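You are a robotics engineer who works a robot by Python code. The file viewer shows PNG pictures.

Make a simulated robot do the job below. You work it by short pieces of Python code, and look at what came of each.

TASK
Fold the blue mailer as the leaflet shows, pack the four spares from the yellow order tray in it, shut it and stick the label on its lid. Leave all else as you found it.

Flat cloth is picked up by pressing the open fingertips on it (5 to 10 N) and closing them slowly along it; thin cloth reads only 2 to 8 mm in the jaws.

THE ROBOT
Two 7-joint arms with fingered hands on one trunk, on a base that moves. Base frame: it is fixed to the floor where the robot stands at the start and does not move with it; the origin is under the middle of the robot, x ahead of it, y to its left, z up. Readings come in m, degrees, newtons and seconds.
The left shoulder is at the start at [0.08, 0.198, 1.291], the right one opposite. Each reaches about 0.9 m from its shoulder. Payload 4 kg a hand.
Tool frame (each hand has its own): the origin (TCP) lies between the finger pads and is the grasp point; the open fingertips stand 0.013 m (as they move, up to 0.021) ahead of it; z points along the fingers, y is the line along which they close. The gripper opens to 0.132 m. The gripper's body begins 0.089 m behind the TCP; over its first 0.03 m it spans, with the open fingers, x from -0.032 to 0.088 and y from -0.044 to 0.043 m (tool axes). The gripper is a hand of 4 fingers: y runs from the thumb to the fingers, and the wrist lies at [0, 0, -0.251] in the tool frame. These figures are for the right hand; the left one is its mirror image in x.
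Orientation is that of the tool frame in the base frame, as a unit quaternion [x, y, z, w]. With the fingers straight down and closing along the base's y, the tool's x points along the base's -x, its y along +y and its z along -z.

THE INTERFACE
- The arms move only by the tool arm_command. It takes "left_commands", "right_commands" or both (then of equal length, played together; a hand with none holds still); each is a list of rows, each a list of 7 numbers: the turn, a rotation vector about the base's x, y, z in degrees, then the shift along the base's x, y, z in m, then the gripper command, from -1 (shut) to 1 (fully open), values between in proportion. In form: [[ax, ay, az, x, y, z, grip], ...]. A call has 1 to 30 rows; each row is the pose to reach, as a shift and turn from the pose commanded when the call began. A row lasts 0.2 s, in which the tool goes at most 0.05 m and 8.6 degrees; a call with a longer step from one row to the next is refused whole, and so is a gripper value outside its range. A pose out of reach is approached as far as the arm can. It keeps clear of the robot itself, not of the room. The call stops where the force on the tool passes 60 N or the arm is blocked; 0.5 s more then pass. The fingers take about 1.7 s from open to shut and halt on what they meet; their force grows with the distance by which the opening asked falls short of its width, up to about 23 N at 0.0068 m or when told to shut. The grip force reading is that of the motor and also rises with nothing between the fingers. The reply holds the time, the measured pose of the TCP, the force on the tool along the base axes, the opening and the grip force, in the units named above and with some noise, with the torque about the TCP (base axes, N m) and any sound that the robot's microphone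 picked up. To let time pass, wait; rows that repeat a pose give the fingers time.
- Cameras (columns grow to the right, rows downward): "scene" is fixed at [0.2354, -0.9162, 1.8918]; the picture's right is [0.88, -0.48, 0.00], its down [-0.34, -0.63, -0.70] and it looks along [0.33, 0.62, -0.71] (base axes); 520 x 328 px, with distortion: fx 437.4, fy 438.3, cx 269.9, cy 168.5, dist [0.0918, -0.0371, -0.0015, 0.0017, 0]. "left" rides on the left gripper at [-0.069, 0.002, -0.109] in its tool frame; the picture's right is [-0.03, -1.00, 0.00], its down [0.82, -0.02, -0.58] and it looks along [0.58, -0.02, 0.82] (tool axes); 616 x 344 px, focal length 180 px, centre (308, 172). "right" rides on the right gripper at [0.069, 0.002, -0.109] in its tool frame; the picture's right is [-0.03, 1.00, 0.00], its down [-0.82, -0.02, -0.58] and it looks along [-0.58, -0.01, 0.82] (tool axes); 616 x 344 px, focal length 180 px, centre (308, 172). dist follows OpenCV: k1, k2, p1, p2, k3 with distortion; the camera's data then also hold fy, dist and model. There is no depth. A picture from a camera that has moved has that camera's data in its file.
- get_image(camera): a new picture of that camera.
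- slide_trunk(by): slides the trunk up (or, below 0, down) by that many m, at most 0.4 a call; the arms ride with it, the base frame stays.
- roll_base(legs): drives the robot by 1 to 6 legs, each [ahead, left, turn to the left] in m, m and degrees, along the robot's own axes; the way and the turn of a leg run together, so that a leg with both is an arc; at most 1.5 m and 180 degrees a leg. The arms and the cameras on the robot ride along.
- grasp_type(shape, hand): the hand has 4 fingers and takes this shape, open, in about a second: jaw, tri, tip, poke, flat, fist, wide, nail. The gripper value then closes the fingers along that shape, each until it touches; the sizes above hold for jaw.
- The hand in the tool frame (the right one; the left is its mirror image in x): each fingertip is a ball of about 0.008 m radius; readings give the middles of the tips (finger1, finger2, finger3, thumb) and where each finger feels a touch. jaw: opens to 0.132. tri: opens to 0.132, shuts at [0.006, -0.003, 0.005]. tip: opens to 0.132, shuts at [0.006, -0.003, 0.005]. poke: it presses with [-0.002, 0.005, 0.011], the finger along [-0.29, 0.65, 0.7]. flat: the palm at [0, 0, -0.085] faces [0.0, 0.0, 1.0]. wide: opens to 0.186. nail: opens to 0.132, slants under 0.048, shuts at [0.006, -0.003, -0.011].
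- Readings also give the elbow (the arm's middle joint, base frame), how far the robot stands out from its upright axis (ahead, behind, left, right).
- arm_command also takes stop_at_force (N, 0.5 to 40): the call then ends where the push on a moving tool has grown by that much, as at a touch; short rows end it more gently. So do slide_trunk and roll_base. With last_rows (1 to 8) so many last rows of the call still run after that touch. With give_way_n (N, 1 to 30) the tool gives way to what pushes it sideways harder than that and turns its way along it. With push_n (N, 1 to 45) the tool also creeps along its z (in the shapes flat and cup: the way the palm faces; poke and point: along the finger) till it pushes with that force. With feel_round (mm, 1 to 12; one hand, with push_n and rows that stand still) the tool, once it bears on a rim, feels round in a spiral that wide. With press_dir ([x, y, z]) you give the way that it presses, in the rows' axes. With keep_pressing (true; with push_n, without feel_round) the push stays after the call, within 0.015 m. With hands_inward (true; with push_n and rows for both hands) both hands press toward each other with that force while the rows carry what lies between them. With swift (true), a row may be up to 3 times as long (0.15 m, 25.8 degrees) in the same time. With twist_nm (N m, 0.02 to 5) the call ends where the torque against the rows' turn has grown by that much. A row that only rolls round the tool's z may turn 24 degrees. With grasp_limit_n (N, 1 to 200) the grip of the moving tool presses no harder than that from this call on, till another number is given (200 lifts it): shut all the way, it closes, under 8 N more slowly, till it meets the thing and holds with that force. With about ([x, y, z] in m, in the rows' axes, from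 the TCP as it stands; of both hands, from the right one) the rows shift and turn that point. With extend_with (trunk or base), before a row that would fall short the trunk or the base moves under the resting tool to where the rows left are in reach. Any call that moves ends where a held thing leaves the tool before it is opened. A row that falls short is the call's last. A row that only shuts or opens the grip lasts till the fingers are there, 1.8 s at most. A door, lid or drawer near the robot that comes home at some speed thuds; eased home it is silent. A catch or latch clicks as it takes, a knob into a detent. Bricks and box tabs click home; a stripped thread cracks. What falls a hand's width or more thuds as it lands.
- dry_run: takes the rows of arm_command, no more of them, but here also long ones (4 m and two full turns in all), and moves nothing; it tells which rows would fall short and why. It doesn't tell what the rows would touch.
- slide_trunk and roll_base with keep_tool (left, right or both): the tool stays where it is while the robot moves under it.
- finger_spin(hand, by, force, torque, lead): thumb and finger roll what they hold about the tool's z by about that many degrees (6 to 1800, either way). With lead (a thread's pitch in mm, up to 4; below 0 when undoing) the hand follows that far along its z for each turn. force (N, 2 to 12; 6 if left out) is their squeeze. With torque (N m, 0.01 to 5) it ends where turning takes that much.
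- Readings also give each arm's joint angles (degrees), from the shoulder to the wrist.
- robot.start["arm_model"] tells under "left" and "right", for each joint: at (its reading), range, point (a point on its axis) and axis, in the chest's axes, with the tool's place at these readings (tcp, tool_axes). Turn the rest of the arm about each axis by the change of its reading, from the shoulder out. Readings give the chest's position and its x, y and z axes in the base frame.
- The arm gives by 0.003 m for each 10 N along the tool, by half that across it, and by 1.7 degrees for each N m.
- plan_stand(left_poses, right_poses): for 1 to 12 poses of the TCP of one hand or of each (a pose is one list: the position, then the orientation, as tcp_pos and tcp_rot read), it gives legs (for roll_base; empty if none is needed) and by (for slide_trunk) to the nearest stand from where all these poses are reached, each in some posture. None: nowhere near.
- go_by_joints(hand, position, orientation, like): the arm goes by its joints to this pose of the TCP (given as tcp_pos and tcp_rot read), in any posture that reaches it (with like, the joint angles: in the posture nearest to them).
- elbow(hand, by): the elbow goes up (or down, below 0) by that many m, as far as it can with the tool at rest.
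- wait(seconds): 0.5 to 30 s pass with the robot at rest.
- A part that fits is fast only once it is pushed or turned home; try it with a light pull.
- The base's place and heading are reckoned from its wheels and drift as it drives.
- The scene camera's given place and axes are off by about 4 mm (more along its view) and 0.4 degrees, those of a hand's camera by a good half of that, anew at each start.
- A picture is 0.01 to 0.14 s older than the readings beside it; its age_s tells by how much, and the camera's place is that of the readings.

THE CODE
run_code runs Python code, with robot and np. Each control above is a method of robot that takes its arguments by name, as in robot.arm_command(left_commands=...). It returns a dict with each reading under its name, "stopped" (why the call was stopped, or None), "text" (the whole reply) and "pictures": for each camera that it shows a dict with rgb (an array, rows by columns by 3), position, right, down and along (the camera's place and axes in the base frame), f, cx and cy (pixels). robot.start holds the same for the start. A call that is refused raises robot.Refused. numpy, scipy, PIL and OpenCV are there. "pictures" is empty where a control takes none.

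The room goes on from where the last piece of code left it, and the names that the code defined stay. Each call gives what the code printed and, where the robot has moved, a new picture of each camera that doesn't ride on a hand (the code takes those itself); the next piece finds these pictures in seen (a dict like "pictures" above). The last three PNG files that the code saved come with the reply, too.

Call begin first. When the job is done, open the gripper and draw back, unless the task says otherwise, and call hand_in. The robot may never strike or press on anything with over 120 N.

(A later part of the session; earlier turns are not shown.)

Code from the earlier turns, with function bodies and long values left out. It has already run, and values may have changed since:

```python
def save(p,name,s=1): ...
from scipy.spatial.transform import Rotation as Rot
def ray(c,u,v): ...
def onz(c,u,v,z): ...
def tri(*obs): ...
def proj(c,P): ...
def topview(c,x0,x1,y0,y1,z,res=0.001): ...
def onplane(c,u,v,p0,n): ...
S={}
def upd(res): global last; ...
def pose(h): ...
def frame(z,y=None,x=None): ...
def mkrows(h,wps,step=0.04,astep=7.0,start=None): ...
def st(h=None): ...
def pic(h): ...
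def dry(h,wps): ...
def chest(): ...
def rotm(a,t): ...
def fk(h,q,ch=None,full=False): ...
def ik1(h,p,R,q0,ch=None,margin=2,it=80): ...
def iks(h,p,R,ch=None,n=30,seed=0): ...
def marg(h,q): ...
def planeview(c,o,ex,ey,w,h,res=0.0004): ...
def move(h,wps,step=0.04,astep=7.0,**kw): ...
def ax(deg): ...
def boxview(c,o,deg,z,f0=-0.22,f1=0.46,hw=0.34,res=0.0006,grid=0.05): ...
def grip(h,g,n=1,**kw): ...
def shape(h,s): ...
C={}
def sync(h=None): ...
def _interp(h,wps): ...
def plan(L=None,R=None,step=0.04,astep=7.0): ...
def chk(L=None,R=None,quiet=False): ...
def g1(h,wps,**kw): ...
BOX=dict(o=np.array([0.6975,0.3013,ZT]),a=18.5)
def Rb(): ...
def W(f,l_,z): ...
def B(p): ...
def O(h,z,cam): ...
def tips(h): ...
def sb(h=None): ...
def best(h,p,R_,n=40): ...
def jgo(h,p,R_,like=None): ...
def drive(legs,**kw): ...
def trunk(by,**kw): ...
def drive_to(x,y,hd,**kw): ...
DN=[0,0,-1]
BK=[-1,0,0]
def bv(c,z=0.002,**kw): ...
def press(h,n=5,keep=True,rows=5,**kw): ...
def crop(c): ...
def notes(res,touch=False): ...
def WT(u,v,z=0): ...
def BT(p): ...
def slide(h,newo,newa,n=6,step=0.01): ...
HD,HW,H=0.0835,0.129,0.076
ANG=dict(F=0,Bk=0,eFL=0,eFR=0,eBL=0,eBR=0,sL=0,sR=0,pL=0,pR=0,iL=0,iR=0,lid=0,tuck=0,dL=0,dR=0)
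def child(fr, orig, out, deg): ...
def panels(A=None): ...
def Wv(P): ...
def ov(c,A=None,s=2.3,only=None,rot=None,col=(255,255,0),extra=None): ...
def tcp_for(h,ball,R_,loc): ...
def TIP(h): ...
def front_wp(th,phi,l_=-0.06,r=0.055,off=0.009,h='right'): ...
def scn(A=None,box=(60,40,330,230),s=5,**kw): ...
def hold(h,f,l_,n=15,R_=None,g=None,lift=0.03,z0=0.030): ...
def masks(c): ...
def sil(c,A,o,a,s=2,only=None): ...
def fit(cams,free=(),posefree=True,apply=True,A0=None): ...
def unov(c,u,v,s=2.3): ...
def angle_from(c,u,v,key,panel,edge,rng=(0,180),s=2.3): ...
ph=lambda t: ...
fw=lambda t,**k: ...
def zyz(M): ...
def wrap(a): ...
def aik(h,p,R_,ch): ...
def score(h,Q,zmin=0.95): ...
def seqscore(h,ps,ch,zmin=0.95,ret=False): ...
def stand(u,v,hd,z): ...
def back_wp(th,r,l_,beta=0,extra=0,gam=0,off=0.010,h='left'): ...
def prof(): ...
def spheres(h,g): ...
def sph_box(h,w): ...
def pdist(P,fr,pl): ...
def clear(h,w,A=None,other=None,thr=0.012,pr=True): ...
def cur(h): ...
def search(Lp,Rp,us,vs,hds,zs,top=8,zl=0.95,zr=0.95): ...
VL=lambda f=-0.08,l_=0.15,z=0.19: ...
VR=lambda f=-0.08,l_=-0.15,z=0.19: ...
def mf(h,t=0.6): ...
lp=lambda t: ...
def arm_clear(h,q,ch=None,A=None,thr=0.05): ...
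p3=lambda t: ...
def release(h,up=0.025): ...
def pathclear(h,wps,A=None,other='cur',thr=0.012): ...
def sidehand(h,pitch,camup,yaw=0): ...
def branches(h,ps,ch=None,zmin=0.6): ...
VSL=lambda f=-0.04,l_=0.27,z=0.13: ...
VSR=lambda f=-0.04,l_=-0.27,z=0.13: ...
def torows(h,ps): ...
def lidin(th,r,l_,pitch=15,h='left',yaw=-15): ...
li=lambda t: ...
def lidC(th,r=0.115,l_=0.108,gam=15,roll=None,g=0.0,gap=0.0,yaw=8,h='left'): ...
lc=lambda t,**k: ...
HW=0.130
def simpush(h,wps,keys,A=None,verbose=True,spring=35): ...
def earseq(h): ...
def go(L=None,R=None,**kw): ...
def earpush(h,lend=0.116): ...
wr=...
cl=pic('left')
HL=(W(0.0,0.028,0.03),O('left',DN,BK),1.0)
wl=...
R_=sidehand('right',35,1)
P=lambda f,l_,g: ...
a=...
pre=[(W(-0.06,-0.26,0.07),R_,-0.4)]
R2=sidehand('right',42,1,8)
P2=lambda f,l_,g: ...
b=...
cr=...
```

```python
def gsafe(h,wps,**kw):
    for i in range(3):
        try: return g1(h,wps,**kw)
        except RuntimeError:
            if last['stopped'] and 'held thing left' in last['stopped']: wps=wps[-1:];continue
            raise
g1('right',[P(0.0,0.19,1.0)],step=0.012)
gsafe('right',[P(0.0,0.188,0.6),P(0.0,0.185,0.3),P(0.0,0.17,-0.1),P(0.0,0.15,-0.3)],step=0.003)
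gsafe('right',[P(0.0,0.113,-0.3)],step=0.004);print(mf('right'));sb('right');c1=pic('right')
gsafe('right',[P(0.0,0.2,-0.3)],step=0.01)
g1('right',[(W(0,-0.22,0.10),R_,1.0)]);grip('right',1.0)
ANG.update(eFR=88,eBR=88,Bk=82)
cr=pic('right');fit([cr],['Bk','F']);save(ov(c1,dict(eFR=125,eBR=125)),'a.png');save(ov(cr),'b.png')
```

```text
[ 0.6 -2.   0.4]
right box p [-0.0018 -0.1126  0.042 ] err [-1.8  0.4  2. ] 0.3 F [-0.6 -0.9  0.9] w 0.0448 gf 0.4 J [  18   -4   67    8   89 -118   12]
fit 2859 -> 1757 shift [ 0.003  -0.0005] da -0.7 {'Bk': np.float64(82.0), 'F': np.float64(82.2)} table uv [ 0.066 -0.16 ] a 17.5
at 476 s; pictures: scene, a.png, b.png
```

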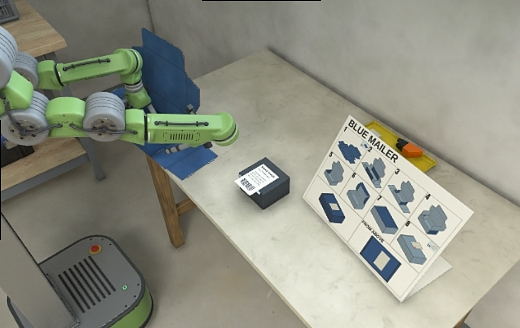

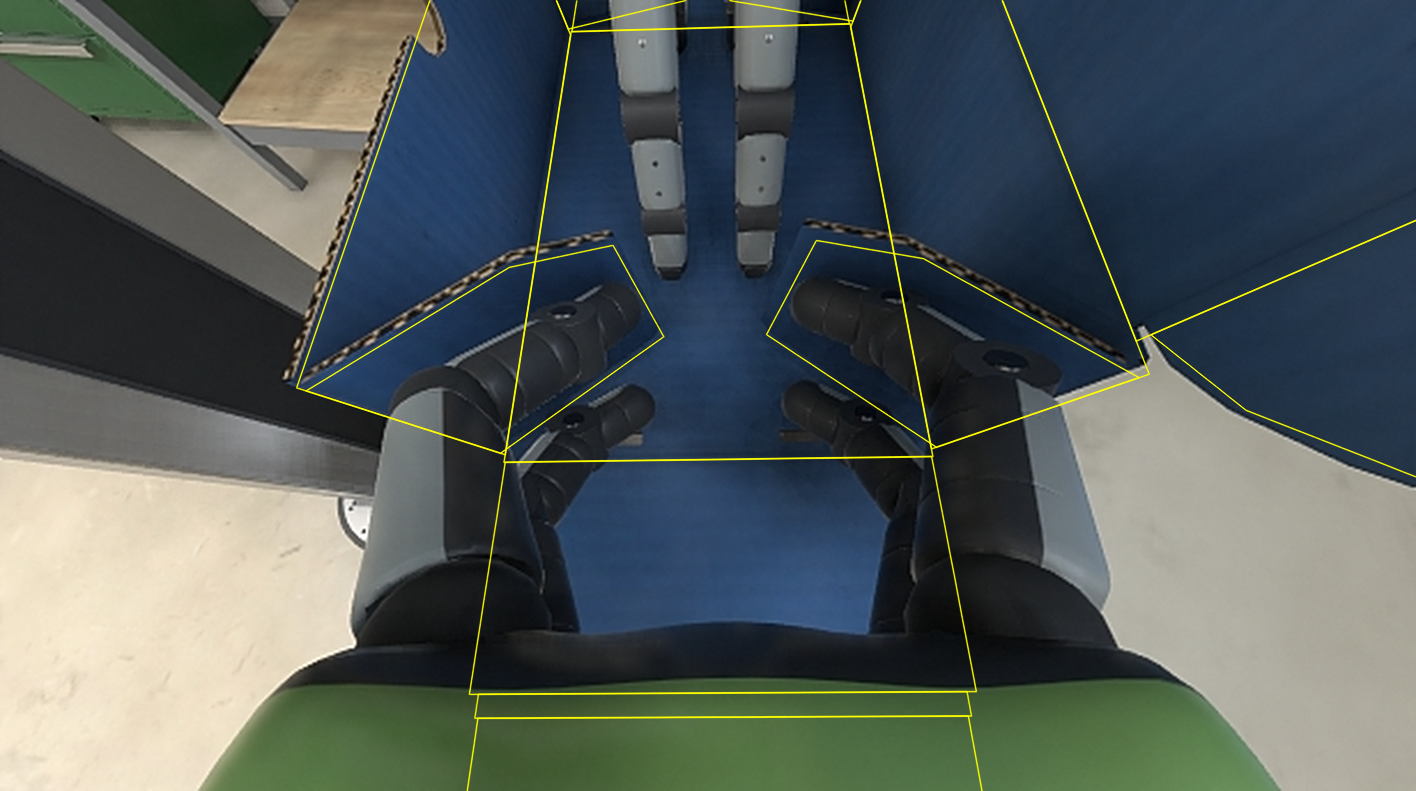

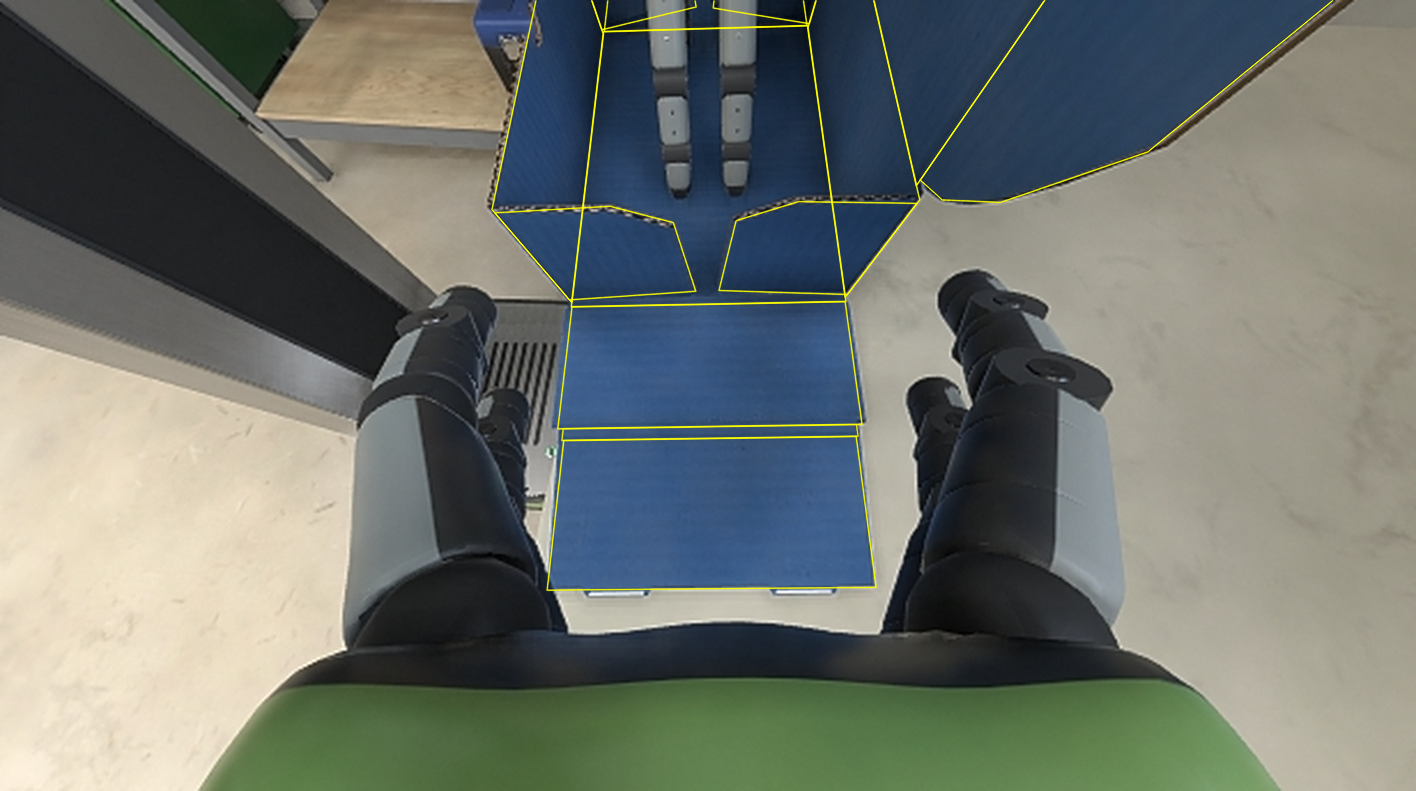

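```python
ANG.update(eFR=88,eBR=88,eFL=86,eBL=88)
go(R=[(W(-0.06,-0.3,0.14),sidehand('right',45,1,25),1.0)])
sync('left');press('left',9,keep=False)
slide('left',WT(0.064,-0.16),2.0,n=9,step=0.004);press('left',20,rows=6);sb()
cr=pic('right');fit([cr],['Bk','F']);save(ov(cr),'b.png')
def side_wp(h,ph_,r=0.115,f=-0.058,yaw=15,pitch=0,extra=0,off=0.010):
    s=1 if h=='left' else -1;t=np.radians(ph_);n=np.array([0,s*np.sin(t),-np.cos(t)]);d=np.array([0,s*np.cos(t),np.sin(t)])
    t2=np.radians(ph_+extra);n2=np.array([0,s*np.sin(t2),-np.cos(t2)]);d2=np.array([0,s*np.cos(t2),np.sin(t2)])
    b=np.array([f,s*HW,0.001])+r*d+off*n;ya=np.radians(yaw);pi_=np.radians(pitch)
    R_=O(h,(np.array([1,0,0])*np.cos(ya)-d2*np.sin(ya))*np.cos(pi_)-n2*np.sin(pi_),n2)
    return (tcp_for(h,b,R_,TIP(h)),R_,-1.0)
sp=lambda h,t:side_wp(h,t,yaw=20,pitch=np.interp(t,[0,45,90],[-10,5,15]),extra=np.interp(t,[-10,0,90],[10,0,0]))
PP=[sp('right',t) for t in (-10,0,30,60,95)]
branches('right',PP);print([clear('right',w,dict(sR=max(t,0)),cur('left')) for w,t in zip(PP,(-10,0,30,60,95))])
```

```text
left box p [-0.0042  0.0302  0.0142] err [0. 0. 0.] 0.0 F [-0.9  0.2 18.7] w 0.1309 gf 0.0 J [ -25   -8   55   47   39 -116  -38]
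right box p [ 0.023  -0.3037  0.1409] err [-0.7  0.9  0.9] 0.1 F [ 0.3 -0.3  0.6] w 0.132 gf 0.1 J [  45  -26   89   30   97 -139   39]
fit 7140 -> 903 shift [0.0185 0.0025] da 10.7 {'Bk': np.float64(106.0), 'F': np.float64(74.0)} table uv [ 0.083 -0.16 ] a 12.7
   right 1 [([53, -27, 25, 54, -110, 82, -61], 39), ([54, -30, 27, 59, -112, 83, -57], 35), ([51, -36, 22, 82, -113, 77, -70], 30), ([41, -43, 20, 101, -115, 66, -81], 23), ([7, -42, 6, 125, -143, 31, -57], 20)]
   right -1 [([53, -35, 54, 22, 121, -83, 156], 15), ([54, -40, 66, 16, 121, -84, 157], 14), ([51, -45, 41, 68, 113, -77, 149], 21), ([41, -43, 20, 101, 101, -66, 135], 23), ([7, -42, 6, 125, 53, -31, 139], 20)]
[{'table': (-10, 'fing')}, {'sR': (11, 'fing'), 'pR': (5, 'fing'), 'iR': (-6, 'fing'), 'table': (-10, 'fing')}, {'pR': (7, 'fing'), 'iR': (-1, 'fing'), 'table': (0, 'fing')}, {'pR': (8, 'fing'), 'iR': (0, 'fing')}, {'eFR': (12, 'fing'), 'pR': (9, 'fing'), 'iR': (0, 'fing')}]
at 482 s; pictures: scene, b.png
```

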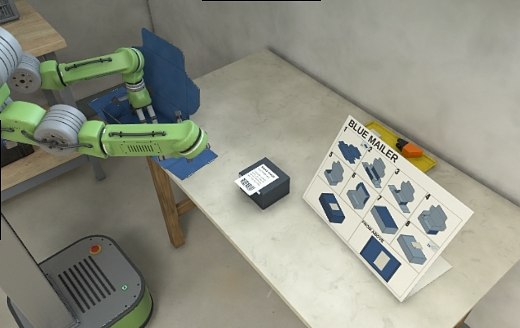

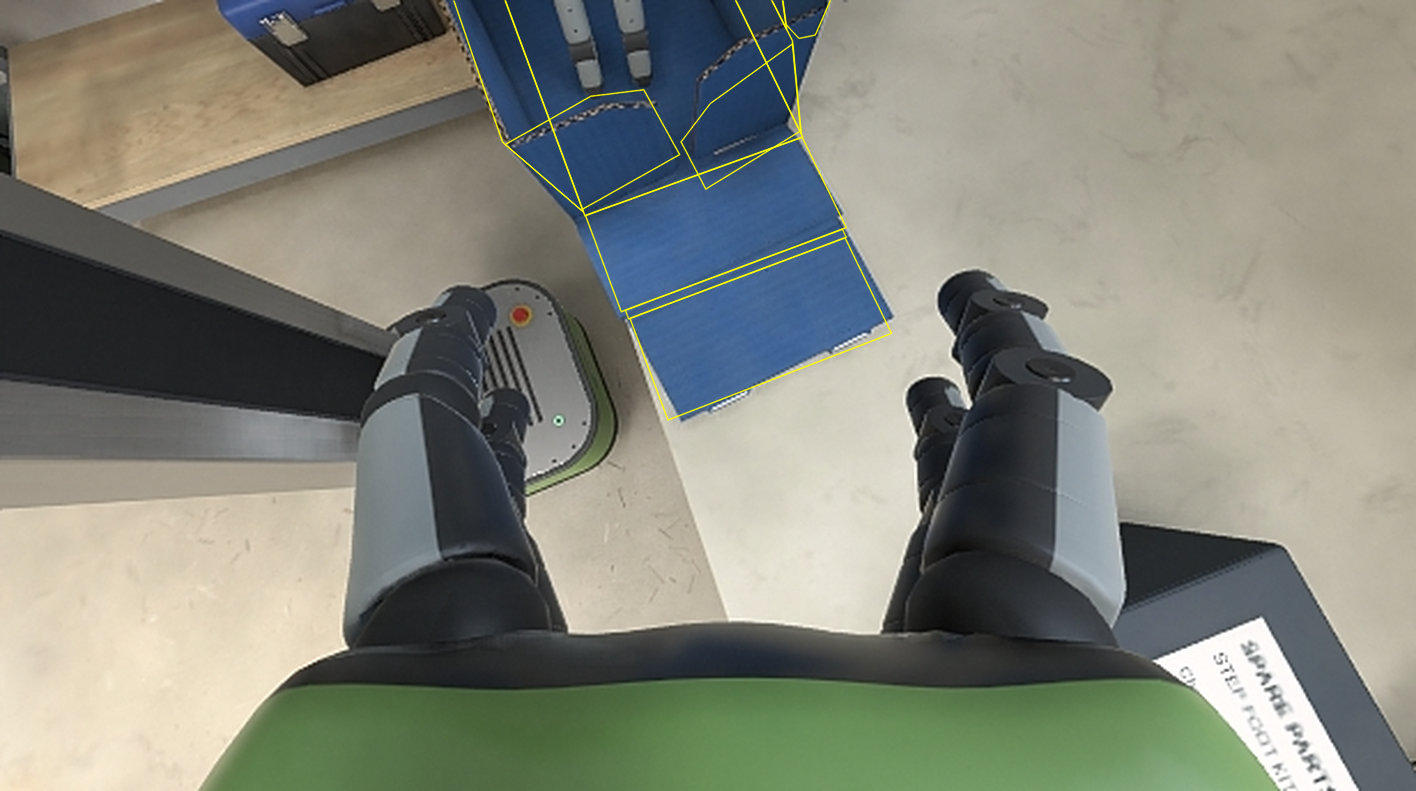

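```python
BOX['o']=WT(0.07,-0.16);BOX['a']=15.5;ANG.update(Bk=82,F=83)
release('left',0.03)
p=B(C['left'][0]);go(L=[(W(p[0],p[1],0.12),),(W(-0.03,0.14,0.16),O('left',[0.1,-0.3,-1],[-1,-1,0])),(W(-0.01,0.23,0.12),sidehand('left',35,1,5))],R=[(W(-0.01,-0.24,0.12),sidehand('right',35,1,5))],step=0.03)
cl=pic('left');cr=pic('right');fit([cl,cr],[]);fit([cl,cr],['Bk','F']);save(np.vstack([ov(cl,s=1.8),ov(cr,s=1.8)]),'b.png')
```

```text
fit 5695 -> 2493 shift [-0.0055  0.003 ] da 2.1 {} table uv [ 0.064 -0.157] a 17.6
fit 2573 -> 1744 shift [-0.001  -0.0005] da 0.0 {'Bk': np.float64(79.8), 'F': np.float64(83.0)} table uv [ 0.063 -0.158] a 17.6
at 489 s; pictures: scene, b.png
```

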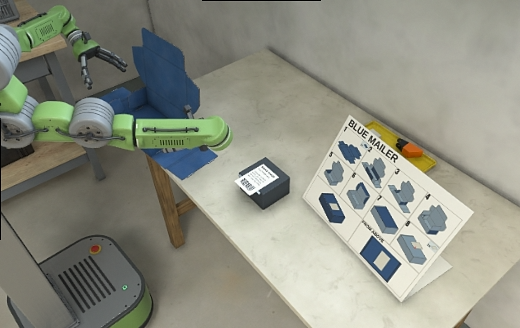

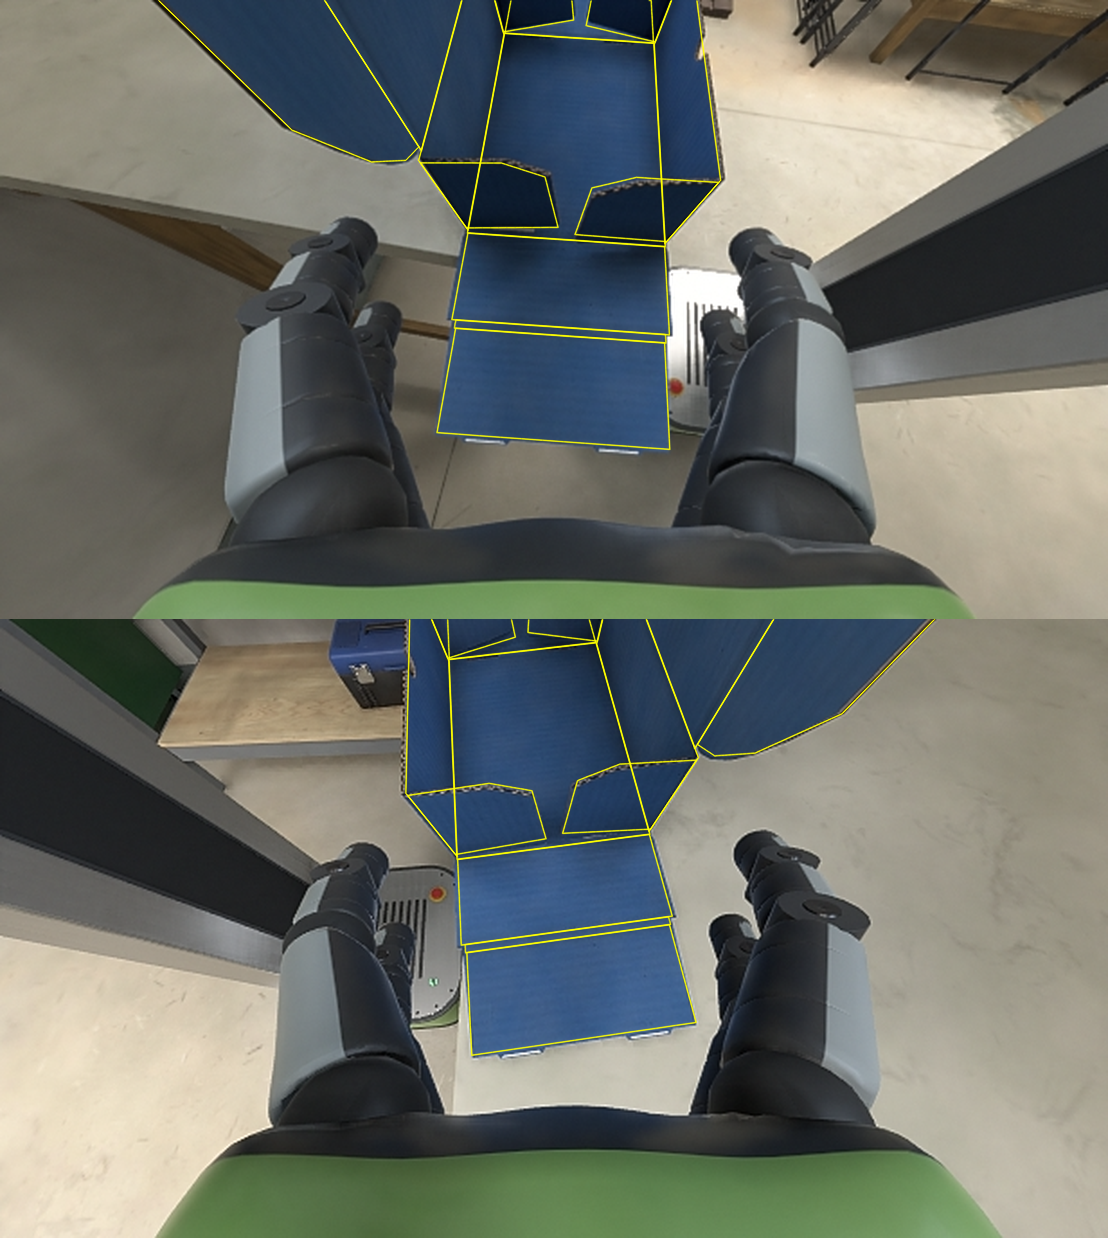

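```python
def carry(h,newo,newa,dz=0.0,step=0.012):
    p,R_=C[h];o0,a0=BOX['o'].copy(),BOX['a'];wps=[]
    n=max(1,int(abs(newa-a0)/10)+1)
    for t in np.linspace(0,1,n+1)[1:]:
        dR=Rot.from_euler('z',(newa-a0)*t,degrees=True);wps.append((o0+(newo-o0)*t+dR.apply(p-o0)+[0,0,dz],dR*R_))
    g1(h,wps,step=step,astep=3);BOX['o']=np.array(newo);BOX['a']=newa
RP=O('left',[0.12,0,-1],[0,-1,0])
fx=-HD-0.05*np.cos(np.radians(ANG['F']))
wl=[(W(-0.07,0.1,0.15),O('left',[0.12,-0.3,-1],[0,-1,0]),0.0),(W(fx-0.007,0.0,0.11),RP,-0.4),(W(fx,0.0,0.05),RP,-0.4)]
print(pathclear('left',wl,thr=0.02))
go(R=[(W(-0.06,-0.3,0.14),sidehand('right',45,1,25),1.0)])
go(L=wl[:2],step=0.03);grip('left',-0.4);go(L=wl[2:],step=0.012);save(ov(pic('left')),'a.png')
grip('left',-1,grasp_limit_n=15);sb('left');notes(last,True)
```

```text
{'F': ((16, 'fing'), 0.88)}
  >> stopped in row 3 (left hand): the arm was blocked (arm near the robot's body); the commanded pose is now the measured one
Traceback (most recent call last):
  File "code82", line 13, in <module>
    go(L=wl[:2],step=0.03);grip('left',-0.4);go(L=wl[2:],step=0.012);save(ov(pic('left')),'a.png')
    ~~^^^^^^^^^^^^^^^^^^^^
  File "code72", line 5, in go
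    if (res['stopped'] and not ('stop_at_force' in kw and 'changed by as much' in res['stopped'])) or 'out of reach' in res['text']: raise RuntimeError('unexpected stop')
                                                                                                                                     ^^^^^^^^^^^^^^^^^^^^^^^^^^^^^^^^^^^^^
RuntimeError: unexpected stop
at 492 s; pictures: scene
```

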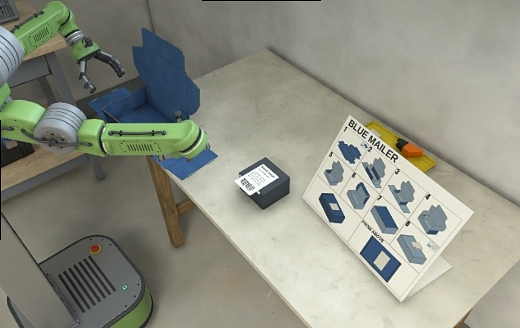

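```python
sb();print(S['chest position'])
p=WT(-0.50,-0.17);drive_to(p[0],p[1],11.0,keep_tool='both');sb()
cl=pic('left');cr=pic('right');fit([cl,cr],[])
wl=[(W(-0.07,0.1,0.15),O('left',[0.12,-0.3,-1],[0,-1,0]),0.0),(W(fx-0.007,0.0,0.11),O('left',[0.12,0,-1],[0,-1,0]),-0.4),(W(fx,0.0,0.05),None,-0.4)]
go(L=wl[:2],step=0.02);grip('left',-0.4);sb('left');save(ov(pic('left')),'a.png')
```

```text
left box p [-0.0216  0.1854  0.1296] err [0. 0. 0.] 0.0 F [ 0.  -0.2 -0.3] w 0.1044 gf 5.2 J [  23  -41   96   37   86 -126   32]
right box p [-0.0605 -0.3003  0.1412] err [-0.5 -0.3  1.2] 0.4 F [ 0.5  0.2 -0.1] w 0.132 gf 0.1 J [  45  -26   91   28   96 -139   37]
[-0.0238, 0.2682, 1.3827]
base [-0.1165, 0.2529, 10.7]
left box p [-0.0204  0.1863  0.128 ] err [0. 0. 0.] 0.0 F [-0.2 -0.  -0.1] w 0.0989 gf 0.0 J [  22  -14   82   24   84 -121   32]
right box p [-0.0585 -0.2999  0.1396] err [0. 0. 0.] 0.0 F [-0.6  0.1  0. ] w 0.132 gf 0.1 J [  33    1   71   19   89 -127   36]
fit 1160 -> 1112 shift [ 0.     -0.0005] da 0.4 {} table uv [ 0.063 -0.159] a 18.0
left box p [-0.097  -0.0024  0.1134] err [-0.4 -2.4  3.4] 0.1 F [-0.3 -0.  -0.7] w 0.0389 gf 0.1 J [ -30  -23   90   34   35 -116   75]
at 499 s; pictures: scene, a.png
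```

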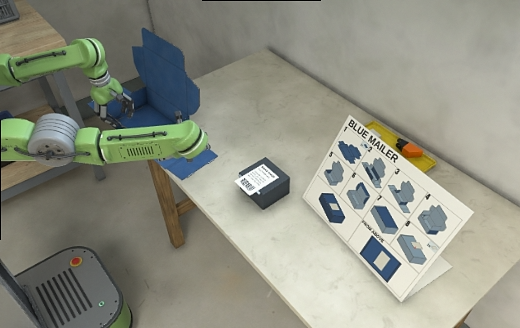

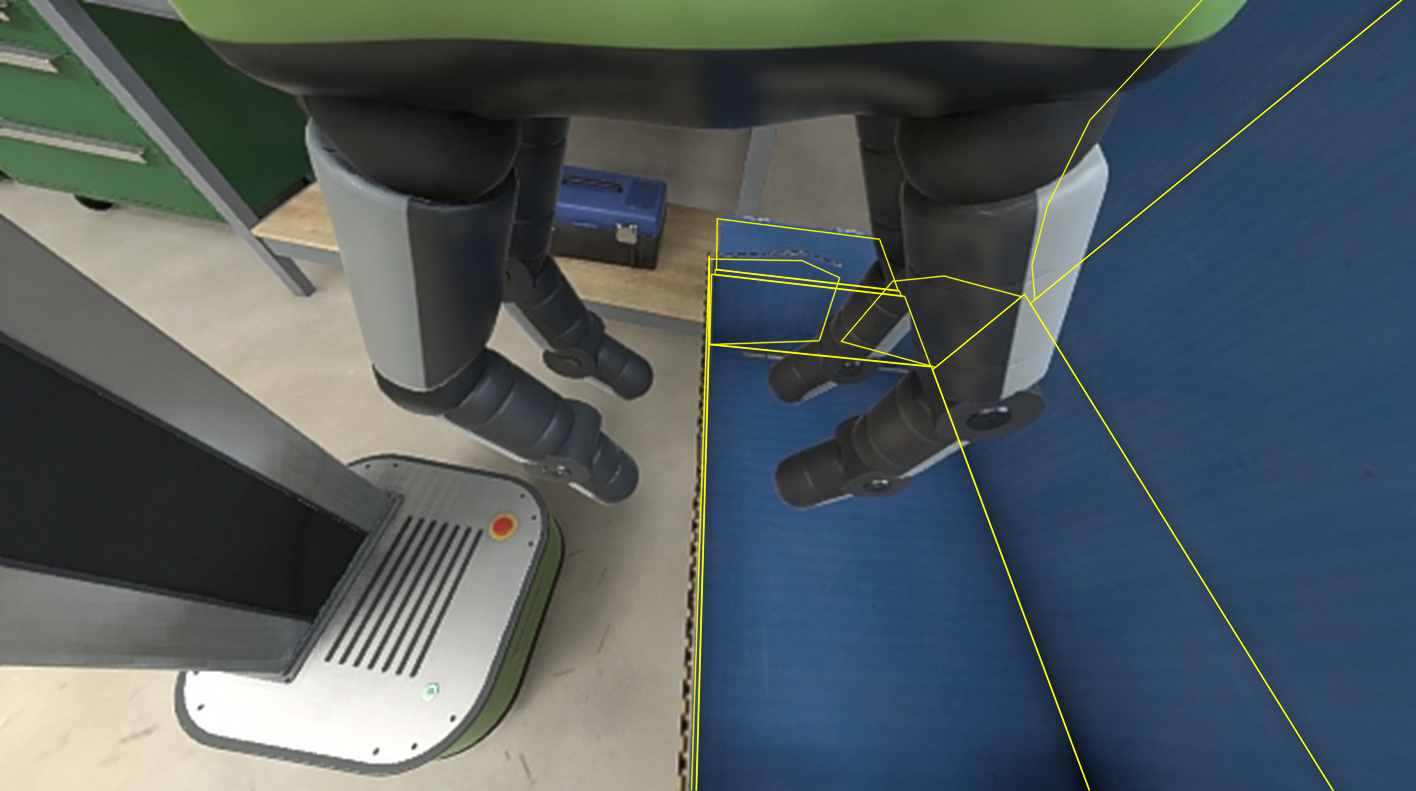

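```python
go(L=wl[2:],step=0.012);grip('left',-1,grasp_limit_n=15);sb('left');notes(last,True)
carry('left',WT(0.064,-0.16),2.0,dz=0.001);sb('left')
go(R=[(W(-0.01,-0.24,0.12),sidehand('right',35,1,5))],step=0.03)
cr=pic('right');fit([cr],[]);fit([cr],['Bk']);save(ov(cr),'b.png')
```

```text
left box p [-0.0902 -0.0003  0.0498] err [-0.6 -0.3 -0.2] 0.2 F [ 0.6  0.1 -0.4] w 0.0 gf 14.8 J [ -29  -20   80   33   29 -106   69]
  >> left_touch: [[-0.0184, 0.0019, 0.0056], [0.018, 0.0021, 0.0046], [0.0188, -0.0012, 0.005], [-0.018, -0.0016, 0.0051]]
left box p [-0.0912  0.0006  0.052 ] err [-1.6  0.6  1. ] 0.4 F [-0.2  0.5 -0.5] w 0.0 gf 14.3 J [ -25  -24   80   38   32 -106   50]
fit 1026 -> 575 shift [0.    0.001] da 0.9 {} table uv [ 0.064 -0.159] a 2.9
fit 607 -> 607 shift [0. 0.] da 0.0 {'Bk': np.float64(79.8)} table uv [ 0.064 -0.159] a 2.9
at 506 s; pictures: scene, b.png
```

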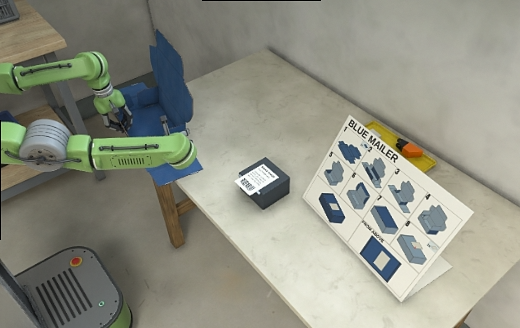

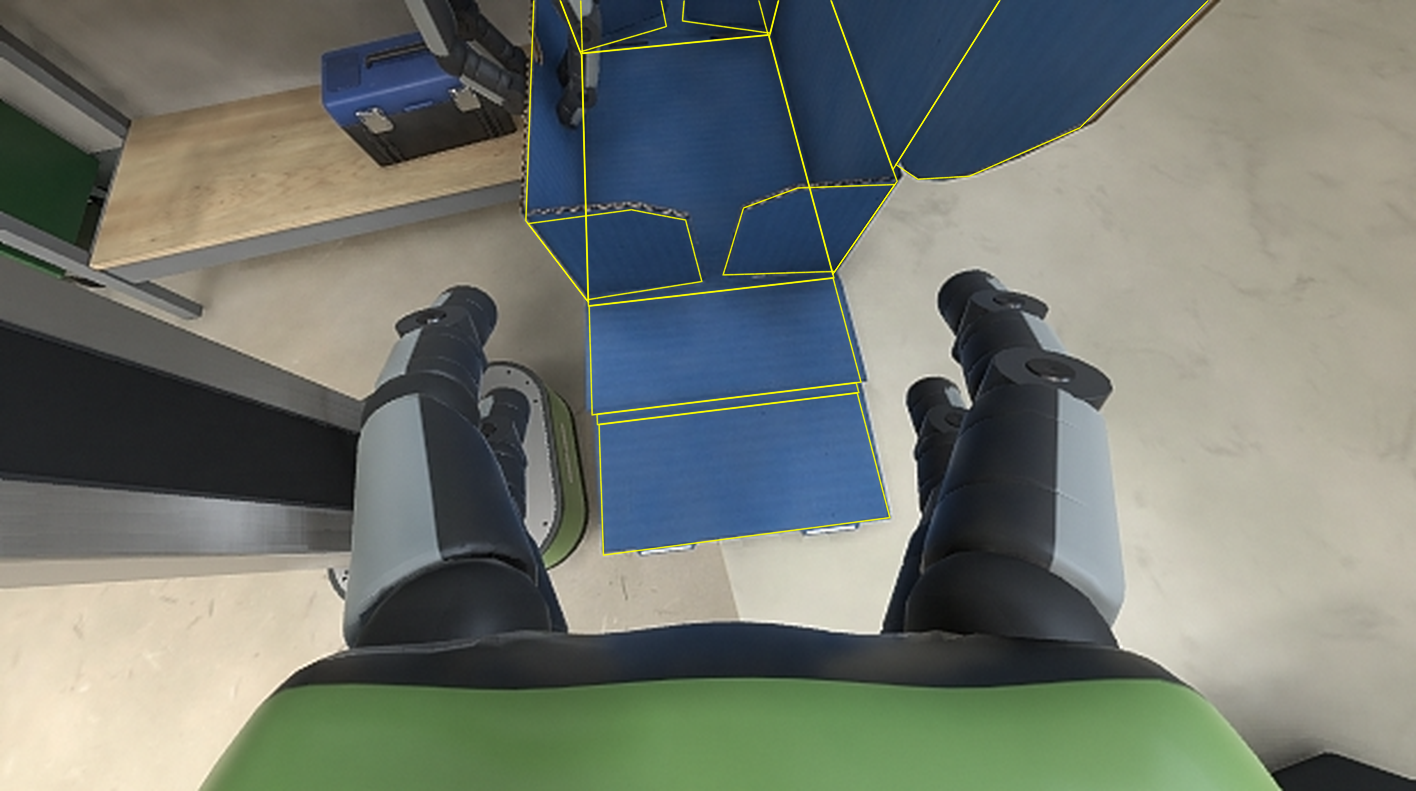

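```python
grip('left',-0.3);grip('left',-0.3)
go(L=[(W(-0.096,0,0.11),),(W(-0.04,0.02,0.13),O('left',[0.05,0,-1],[-1,-1,0]),0.5),(W(0.005,0.02,0.11),O('left',DN,BK),1.0)],step=0.025);grip('left',1)
go(L=[(W(0.005,0.02,0.03),)],step=0.025);go(L=[(W(0.005,0.02,0.006),)],step=0.003,stop_at_force=3,check=False);press('left',20,rows=6)
def side_wp(h,ph_,r=0.115,f=-0.058,yaw=15,pitch=0,extra=0,off=0.010):
    s=1 if h=='left' else -1;t=np.radians(ph_);n=np.array([0,s*np.sin(t),-np.cos(t)]);d=np.array([0,s*np.cos(t),np.sin(t)])
    t2=np.radians(ph_+extra);n2=np.array([0,s*np.sin(t2),-np.cos(t2)]);d2=np.array([0,s*np.cos(t2),np.sin(t2)])
    b=np.array([f,s*HW,0.001])+r*d+off*n;ya=np.radians(yaw);pi_=np.radians(pitch)
    R_=O(h,(np.array([1,0,0])*np.cos(ya)-d2*np.sin(ya))*np.cos(pi_)-n2*np.sin(pi_),-n2)
    return (tcp_for(h,b,R_,TIP(h)*[-1,1,1]),R_,-1.0)
sp=lambda h,t:side_wp(h,t,f=np.interp(t,[25,60],[-0.058,-0.045]),yaw=20,pitch=np.interp(t,[0,45,90],[-10,5,15]),extra=np.interp(t,[-10,0,90],[10,0,0]))
ts=(-10,0,15,30,60,95);PP=[sp('right',t) for t in ts]
branches('right',PP);print([clear('right',w,dict(sR=max(t,0)),cur('left')) for w,t in zip(PP,ts)])
w0=PP[0];wr=[(W(-0.08,-0.27,0.12),O('right',[0.7,0.7,-0.6],[0,0,1]),-1.0),(W(-0.13,-0.27,0.06),w0[1]),(w0[0]+Rb().apply([-0.05,-0.015,0]),w0[1]),w0]
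print(pathclear('right',wr));chk(R=wr+PP[1:])
```

```text
>> stopped in row 7 (left hand): the force on the tool changed by as much as was asked; the commanded pose now lies on the row's line, as far along as the tool got
   right 1 [([27, -28, 23, 57, -76, 52, 121], 38), ([28, -31, 25, 62, -80, 51, 127], 34), ([27, -35, 24, 73, -82, 46, 121], 31), ([24, -36, 20, 84, -85, 40, 116], 30), ([12, -38, 20, 99, -106, 24, 123], 27), ([-13, -54, 50, 90, 153, 21, -161], 10)]
   right -1 [([27, -28, 23, 57, 132, -52, -31], 32), ([28, -31, 25, 62, 127, -51, -26], 34), ([27, -35, 24, 73, 122, -46, -35], 31), ([24, -36, 20, 84, 116, -40, -43], 30), ([12, -38, 20, 99, 86, -24, -45], 27), ([-13, -39, 24, 107, -10, -27, 25], 26)]
[{}, {'sR': (11, 'fing'), 'pR': (5, 'fing'), 'iR': (-6, 'fing')}, {'sR': (12, 'fing'), 'pR': (6, 'fing'), 'iR': (-4, 'fing')}, {'pR': (7, 'fing'), 'iR': (-1, 'fing')}, {'pR': (8, 'fing'), 'iR': (0, 'fing')}, {'pR': (9, 'fing'), 'iR': (0, 'fing')}]
{}
DRY 14 ["right hand would fall short: row 4, 5, 6, 7, 8, 9, 10, 11, 12, 13, 14 (row 4: the arm would meet the robot's body; short by 0.036 m and 15.0 degrees; another posture of the arm reaches the last pose; with extend_with the robot looks for a place from which the rows are in reach)"]
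at 516 s; pictures: scene
```

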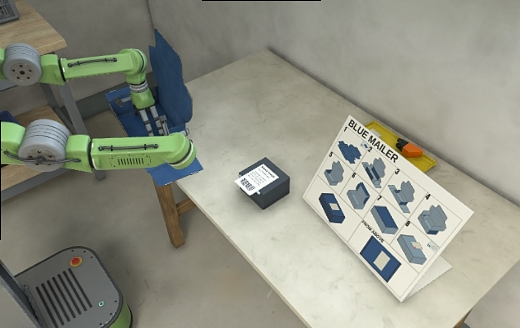

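```python
sp=lambda h,t:side_wp(h,t,f=np.interp(t,[25,60],[-0.056,-0.045]),yaw=42,pitch=np.interp(t,[0,45,90],[-8,5,12]),extra=np.interp(t,[-10,0,90],[10,0,0]))
PP=[sp('right',t) for t in ts];w0=PP[0]
branches('right',PP);print([clear('right',w,dict(sR=max(t,0)),cur('left')) for w,t in zip(PP,ts)])
wr=[(W(-0.06,-0.32,0.10),O('right',[0.6,0.8,-0.4],[0,0,1]),-1.0),(W(-0.075,-0.33,0.03),w0[1]),(w0[0]+Rb().apply([-0.015,-0.08,0]),w0[1]),w0]
print(pathclear('right',wr));ok=chk(R=wr+PP[1:])
if ok:
    go(R=wr[:1],step=0.025);grip('right',-1,grasp_limit_n=10);go(R=wr[1:],step=0.015);sb()
    go(R=[sp('right',t) for t in (0,10,20,30,45,60)],step=0.01,astep=4);print(mf('right'));sb()
    save(ov(pic('right'),dict(sR=55,pR=5,iR=5)),'a.png');save(scn(dict(sR=55,pR=5,iR=5),box=(60,0,330,230)),'b.png')
```

```text
right 1 [([42, -12, 25, 37, -113, 88, 115], 35), ([43, -17, 30, 41, -115, 89, 119], 38), ([41, -23, 25, 66, -121, 83, 126], 39), ([38, -29, 26, 81, -127, 77, 130], 36), ([21, -47, 49, 88, -147, 60, 144], 16), ([-14, -22, 13, 122, 150, 77, 173], -1)]
   right -1 [([42, -12, 25, 37, 119, -88, -14], 35), ([43, -17, 30, 41, 117, -89, -9], 38), ([41, -23, 25, 66, 107, -83, -6], 39), ([38, -29, 26, 81, 96, -77, -6], 37), ([21, -33, 23, 105, 64, -65, 3], 33), ([-14, -29, 25, 114, 12, -74, 36], 32)]
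[{}, {'iR': (-5, 'fing')}, {'iR': (-3, 'fing')}, {'iR': (-1, 'fing')}, {'iR': (0, 'fing')}, {'iR': (0, 'fing')}]
{}
DRY 12 ['every row is in reach']
left box p [0.0064 0.02   0.014 ] err [ 0.3 -0.4  0.4] 0.2 F [-2.2  0.2 21.2] w 0.1318 gf 0.0 J [ -19   19   40   27   33 -104  -47]
right box p [-0.0617 -0.2478 -0.044 ] err [-0.1 -1.3  1.9] 0.6 F [ 0.1  0.1 -0.5] w 0.0002 gf 10.5 J [ 42 -16  38  23 120 -88 -18]
  >> stopped in row 11 (right hand): the arm was blocked (hand on something outside); the commanded pose is now the measured one
Traceback (most recent call last):
  File "code86", line 9, in <module>
    go(R=[sp('right',t) for t in (0,10,20,30,45,60)],step=0.01,astep=4);print(mf('right'));sb()
    ~~^^^^^^^^^^^^^^^^^^^^^^^^^^^^^^^^^^^^^^^^^^^^^^^^^^^^^^^^^^^^^^^^^
  File "code72", line 5, in go
    if (res['stopped'] and not ('stop_at_force' in kw and 'changed by as much' in res['stopped'])) or 'out of reach' in res['text']: raise RuntimeError('unexpected stop')
                                                                                                                                     ^^^^^^^^^^^^^^^^^^^^^^^^^^^^^^^^^^^^^
RuntimeError: unexpected stop
at 527 s; pictures: scene
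```

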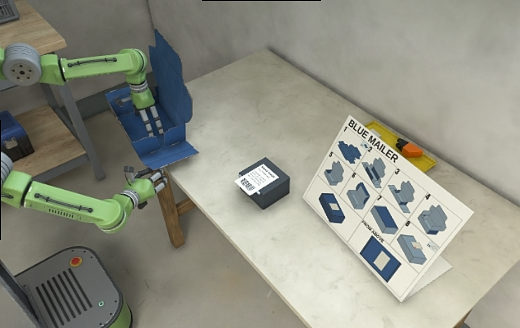

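```python
notes(last,True);sb();print(S['right_moment'],tips('right'));print(BT(Wv(tips('right'))))
save(ov(pic('right'),dict(sR=25,pR=5,iR=5)),'a.png');save(scn(dict(sR=25,pR=5,iR=5),box=(60,60,260,230),s=7),'b.png')
```

```text
>> left_touch: [[-0.0192, 0.0772, 0.0115], [0.0189, 0.0739, 0.0115], [0.0171, -0.074, 0.0116], [-0.019, -0.0769, 0.0107]]
  >> right_touch: [-, -, -, [0.0264, -0.0183, -0.0129]]
  >> stopped in row 11 (right hand): the arm was blocked (hand on something outside); the commanded pose is now the measured one
left box p [0.0054 0.0215 0.0147] err [-0.6  1.   1.1] 0.2 F [-3.   0.5 19.2] w 0.1316 gf 0.1 J [ -19   19   40   27   33 -104  -47]
right box p [-0.0606 -0.25    0.0195] err [0. 0. 0.] 0.0 F [-1.2 -0.3 -2.4] w 0.0002 gf 10.0 J [ 40 -40  60  43 106 -79 -18]
[-0.02, -0.03, -0.01] [[-0.0539 -0.2427  0.0365]
 [-0.0533 -0.2564  0.0022]
 [-0.0597 -0.2501  0.0003]
 [-0.0616 -0.2355  0.0323]]
[[-0.024  -0.3915  0.0365]
 [-0.0253 -0.4052  0.0022]
 [-0.0307 -0.398   0.0003]
 [-0.0305 -0.3833  0.0323]]
at 527 s; pictures: a.png, b.png
```

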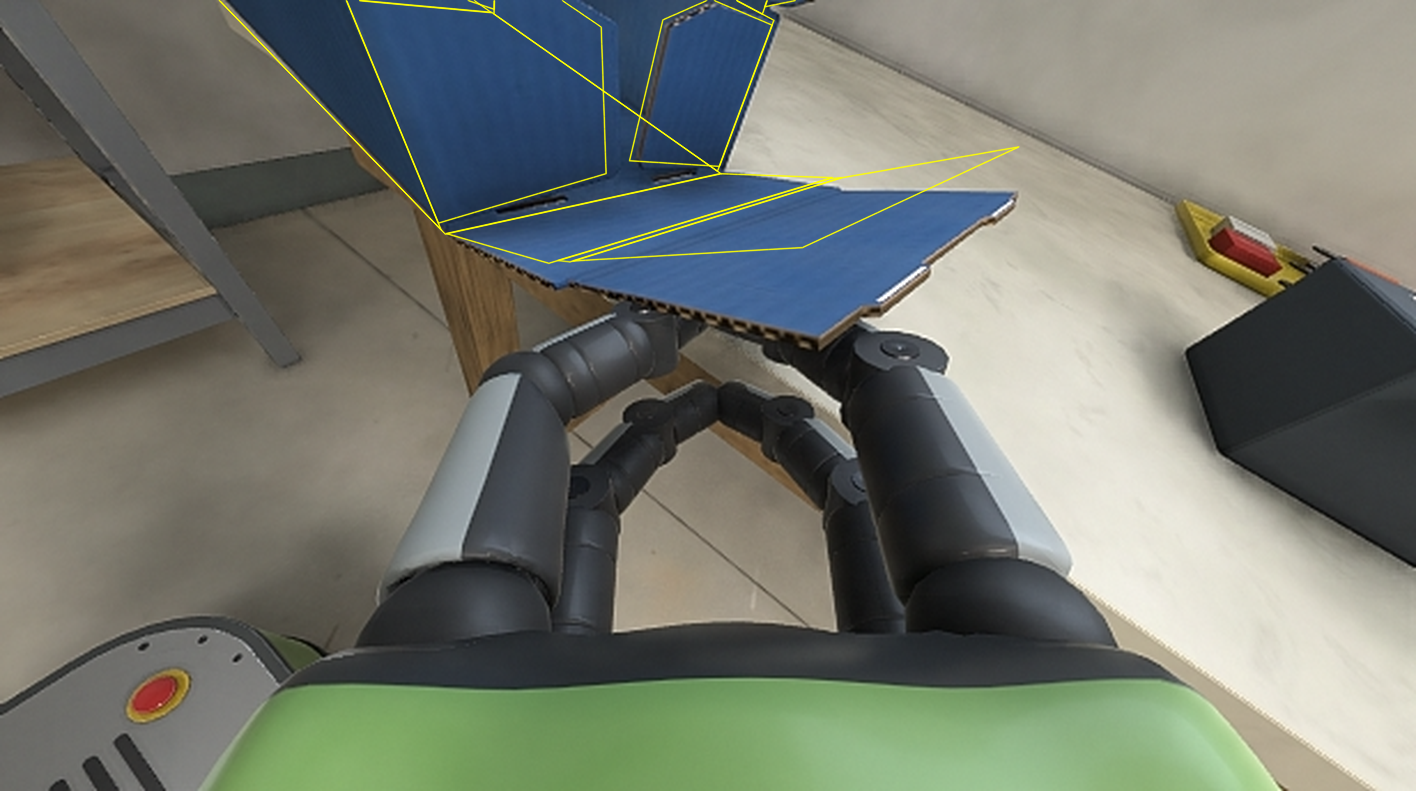

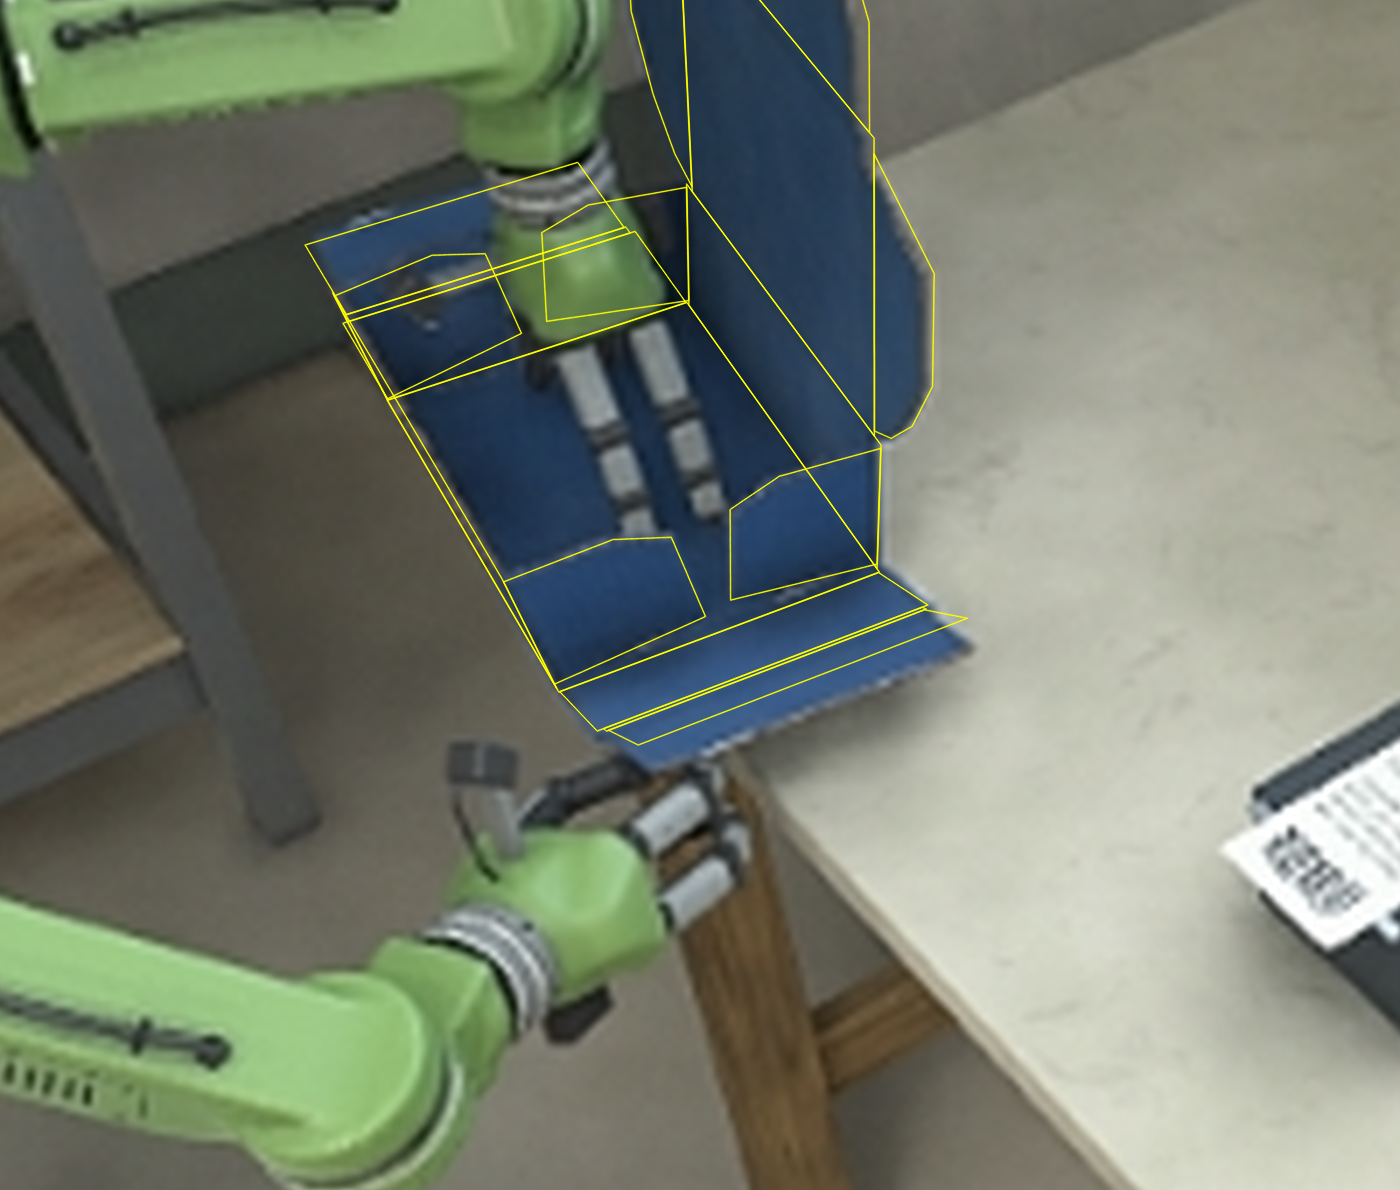

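```python
sp=lambda h,t:side_wp(h,t,f=np.interp(t,[22,45],[-0.056,-0.03]),yaw=45,pitch=np.interp(t,[0,45,90],[-8,8,12]),extra=np.interp(t,[-10,0,90],[10,0,0]))
print([clear('right',sp('right',t),dict(sR=t),cur('left'),thr=0.02) for t in (25,30,35,45,60,80,100)])
go(R=[sp('right',t) for t in (25,30,35,45,60)],step=0.005,astep=2);print(mf('right'));sb()
save(ov(pic('right'),dict(sR=57,pR=3,iR=3)),'a.png')
```

```text
[{'pR': (16, 'fing'), 'iR': (-1, 'fing'), 'table': (14, 'fing')}, {'pR': (16, 'fing'), 'iR': (0, 'fing'), 'table': (16, 'fing')}, {'pR': (16, 'fing'), 'iR': (0, 'fing')}, {'pR': (17, 'fing'), 'iR': (0, 'fing')}, {'pR': (17, 'fing'), 'iR': (0, 'fing')}, {'pR': (17, 'fing'), 'iR': (0, 'fing')}, {'pR': (17, 'fing'), 'iR': (0, 'fing')}]
  >> stopped in row 10 (right hand): the arm was blocked (arm near the robot's body); the commanded pose is now the measured one
Traceback (most recent call last):
  File "code88", line 4, in <module>
    go(R=[sp('right',t) for t in (25,30,35,45,60)],step=0.005,astep=2);print(mf('right'));sb()
    ~~^^^^^^^^^^^^^^^^^^^^^^^^^^^^^^^^^^^^^^^^^^^^^^^^^^^^^^^^^^^^^^^^
  File "code72", line 5, in go
    if (res['stopped'] and not ('stop_at_force' in kw and 'changed by as much' in res['stopped'])) or 'out of reach' in res['text']: raise RuntimeError('unexpected stop')
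                                                                                                                                     ^^^^^^^^^^^^^^^^^^^^^^^^^^^^^^^^^^^^^
RuntimeError: unexpected stop
at 530 s; pictures: scene
```

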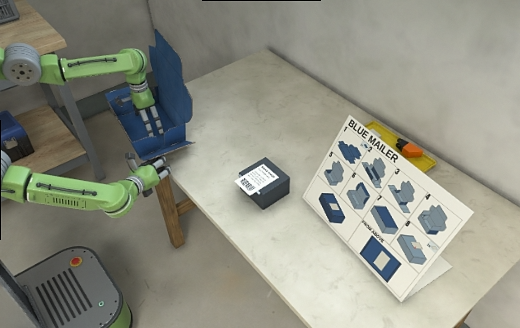

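```python
sb('right');print(S['right_elbow'])
sp=lambda h,t:side_wp(h,t,r=np.interp(t,[28,45,90],[0.115,0.11,0.10]),f=np.interp(t,[26,40],[-0.05,-0.02]),yaw=np.interp(t,[28,36,50],[48,68,78]),pitch=np.interp(t,[28,45,90],[2,8,25]))
ts=(30,33,36,42,50,60,80,95);PP=[sp('right',t) for t in ts]
print([clear('right',w,dict(sR=t),cur('left'),thr=0.015) for w,t in zip(PP,ts)]);branches('right',PP[::2]+PP[-1:])
go(R=PP[:6],step=0.005,astep=2.5);print(mf('right'));sb()
save(ov(pic('right'),dict(sR=57,pR=3,iR=3)),'a.png')
```

```text
right box p [-0.0435 -0.2432  0.0465] err [0. 0. 0.] 0.0 F [-0.6 -0.7 -1.3] w 0.0002 gf 10.3 J [ 36 -42  65  49  98 -77 -16]
[-0.0178, 0.0803, 1.1166]
[{'iR': (0, 'fing'), 'table': (12, 'fing')}, {'iR': (0, 'fing')}, {'iR': (0, 'fing')}, {'iR': (0, 'fing')}, {'iR': (0, 'fing')}, {'pR': (14, 'fing'), 'iR': (0, 'fing')}, {'pR': (10, 'fing'), 'iR': (0, 'fing')}, {'sR': (14, 'fing'), 'pR': (8, 'fing'), 'iR': (0, 'fing')}]
   right 1 [([38, -33, 63, 40, -133, 88, 119], 30), ([35, -22, 71, 22, -148, 100, 118], 15), ([28, -17, 83, 11, -161, 102, 123], 3), ([12, 3, 13, 97, 167, 127, 139], -3), ([2, 3, 18, 97, 152, 131, 142], 12)]
   right -1 [([38, -20, 29, 71, 98, -92, 3], 44), ([35, -13, 39, 58, 96, -108, 14], 53), ([28, -10, 45, 56, 90, -116, 26], 47), ([12, -12, 44, 76, 72, -119, 42], 45), ([2, -12, 47, 77, 61, -121, 49], 42)]
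[-0.3 -1.2 -1.1]
left box p [0.0058 0.0215 0.0144] err [-0.2  1.   0.8] 0.3 F [-2.7  0.8 20.3] w 0.1309 gf 0.0 J [ -19   19   40   27   33 -104  -47]
right box p [-0.0195 -0.2085  0.0816] err [ 0.6 -0.1  2. ] 0.3 F [-1.  -1.8 -0.3] w 0.0002 gf 10.1 J [  23  -22   75   35   79 -107   19]
at 535 s; pictures: scene, a.png
```

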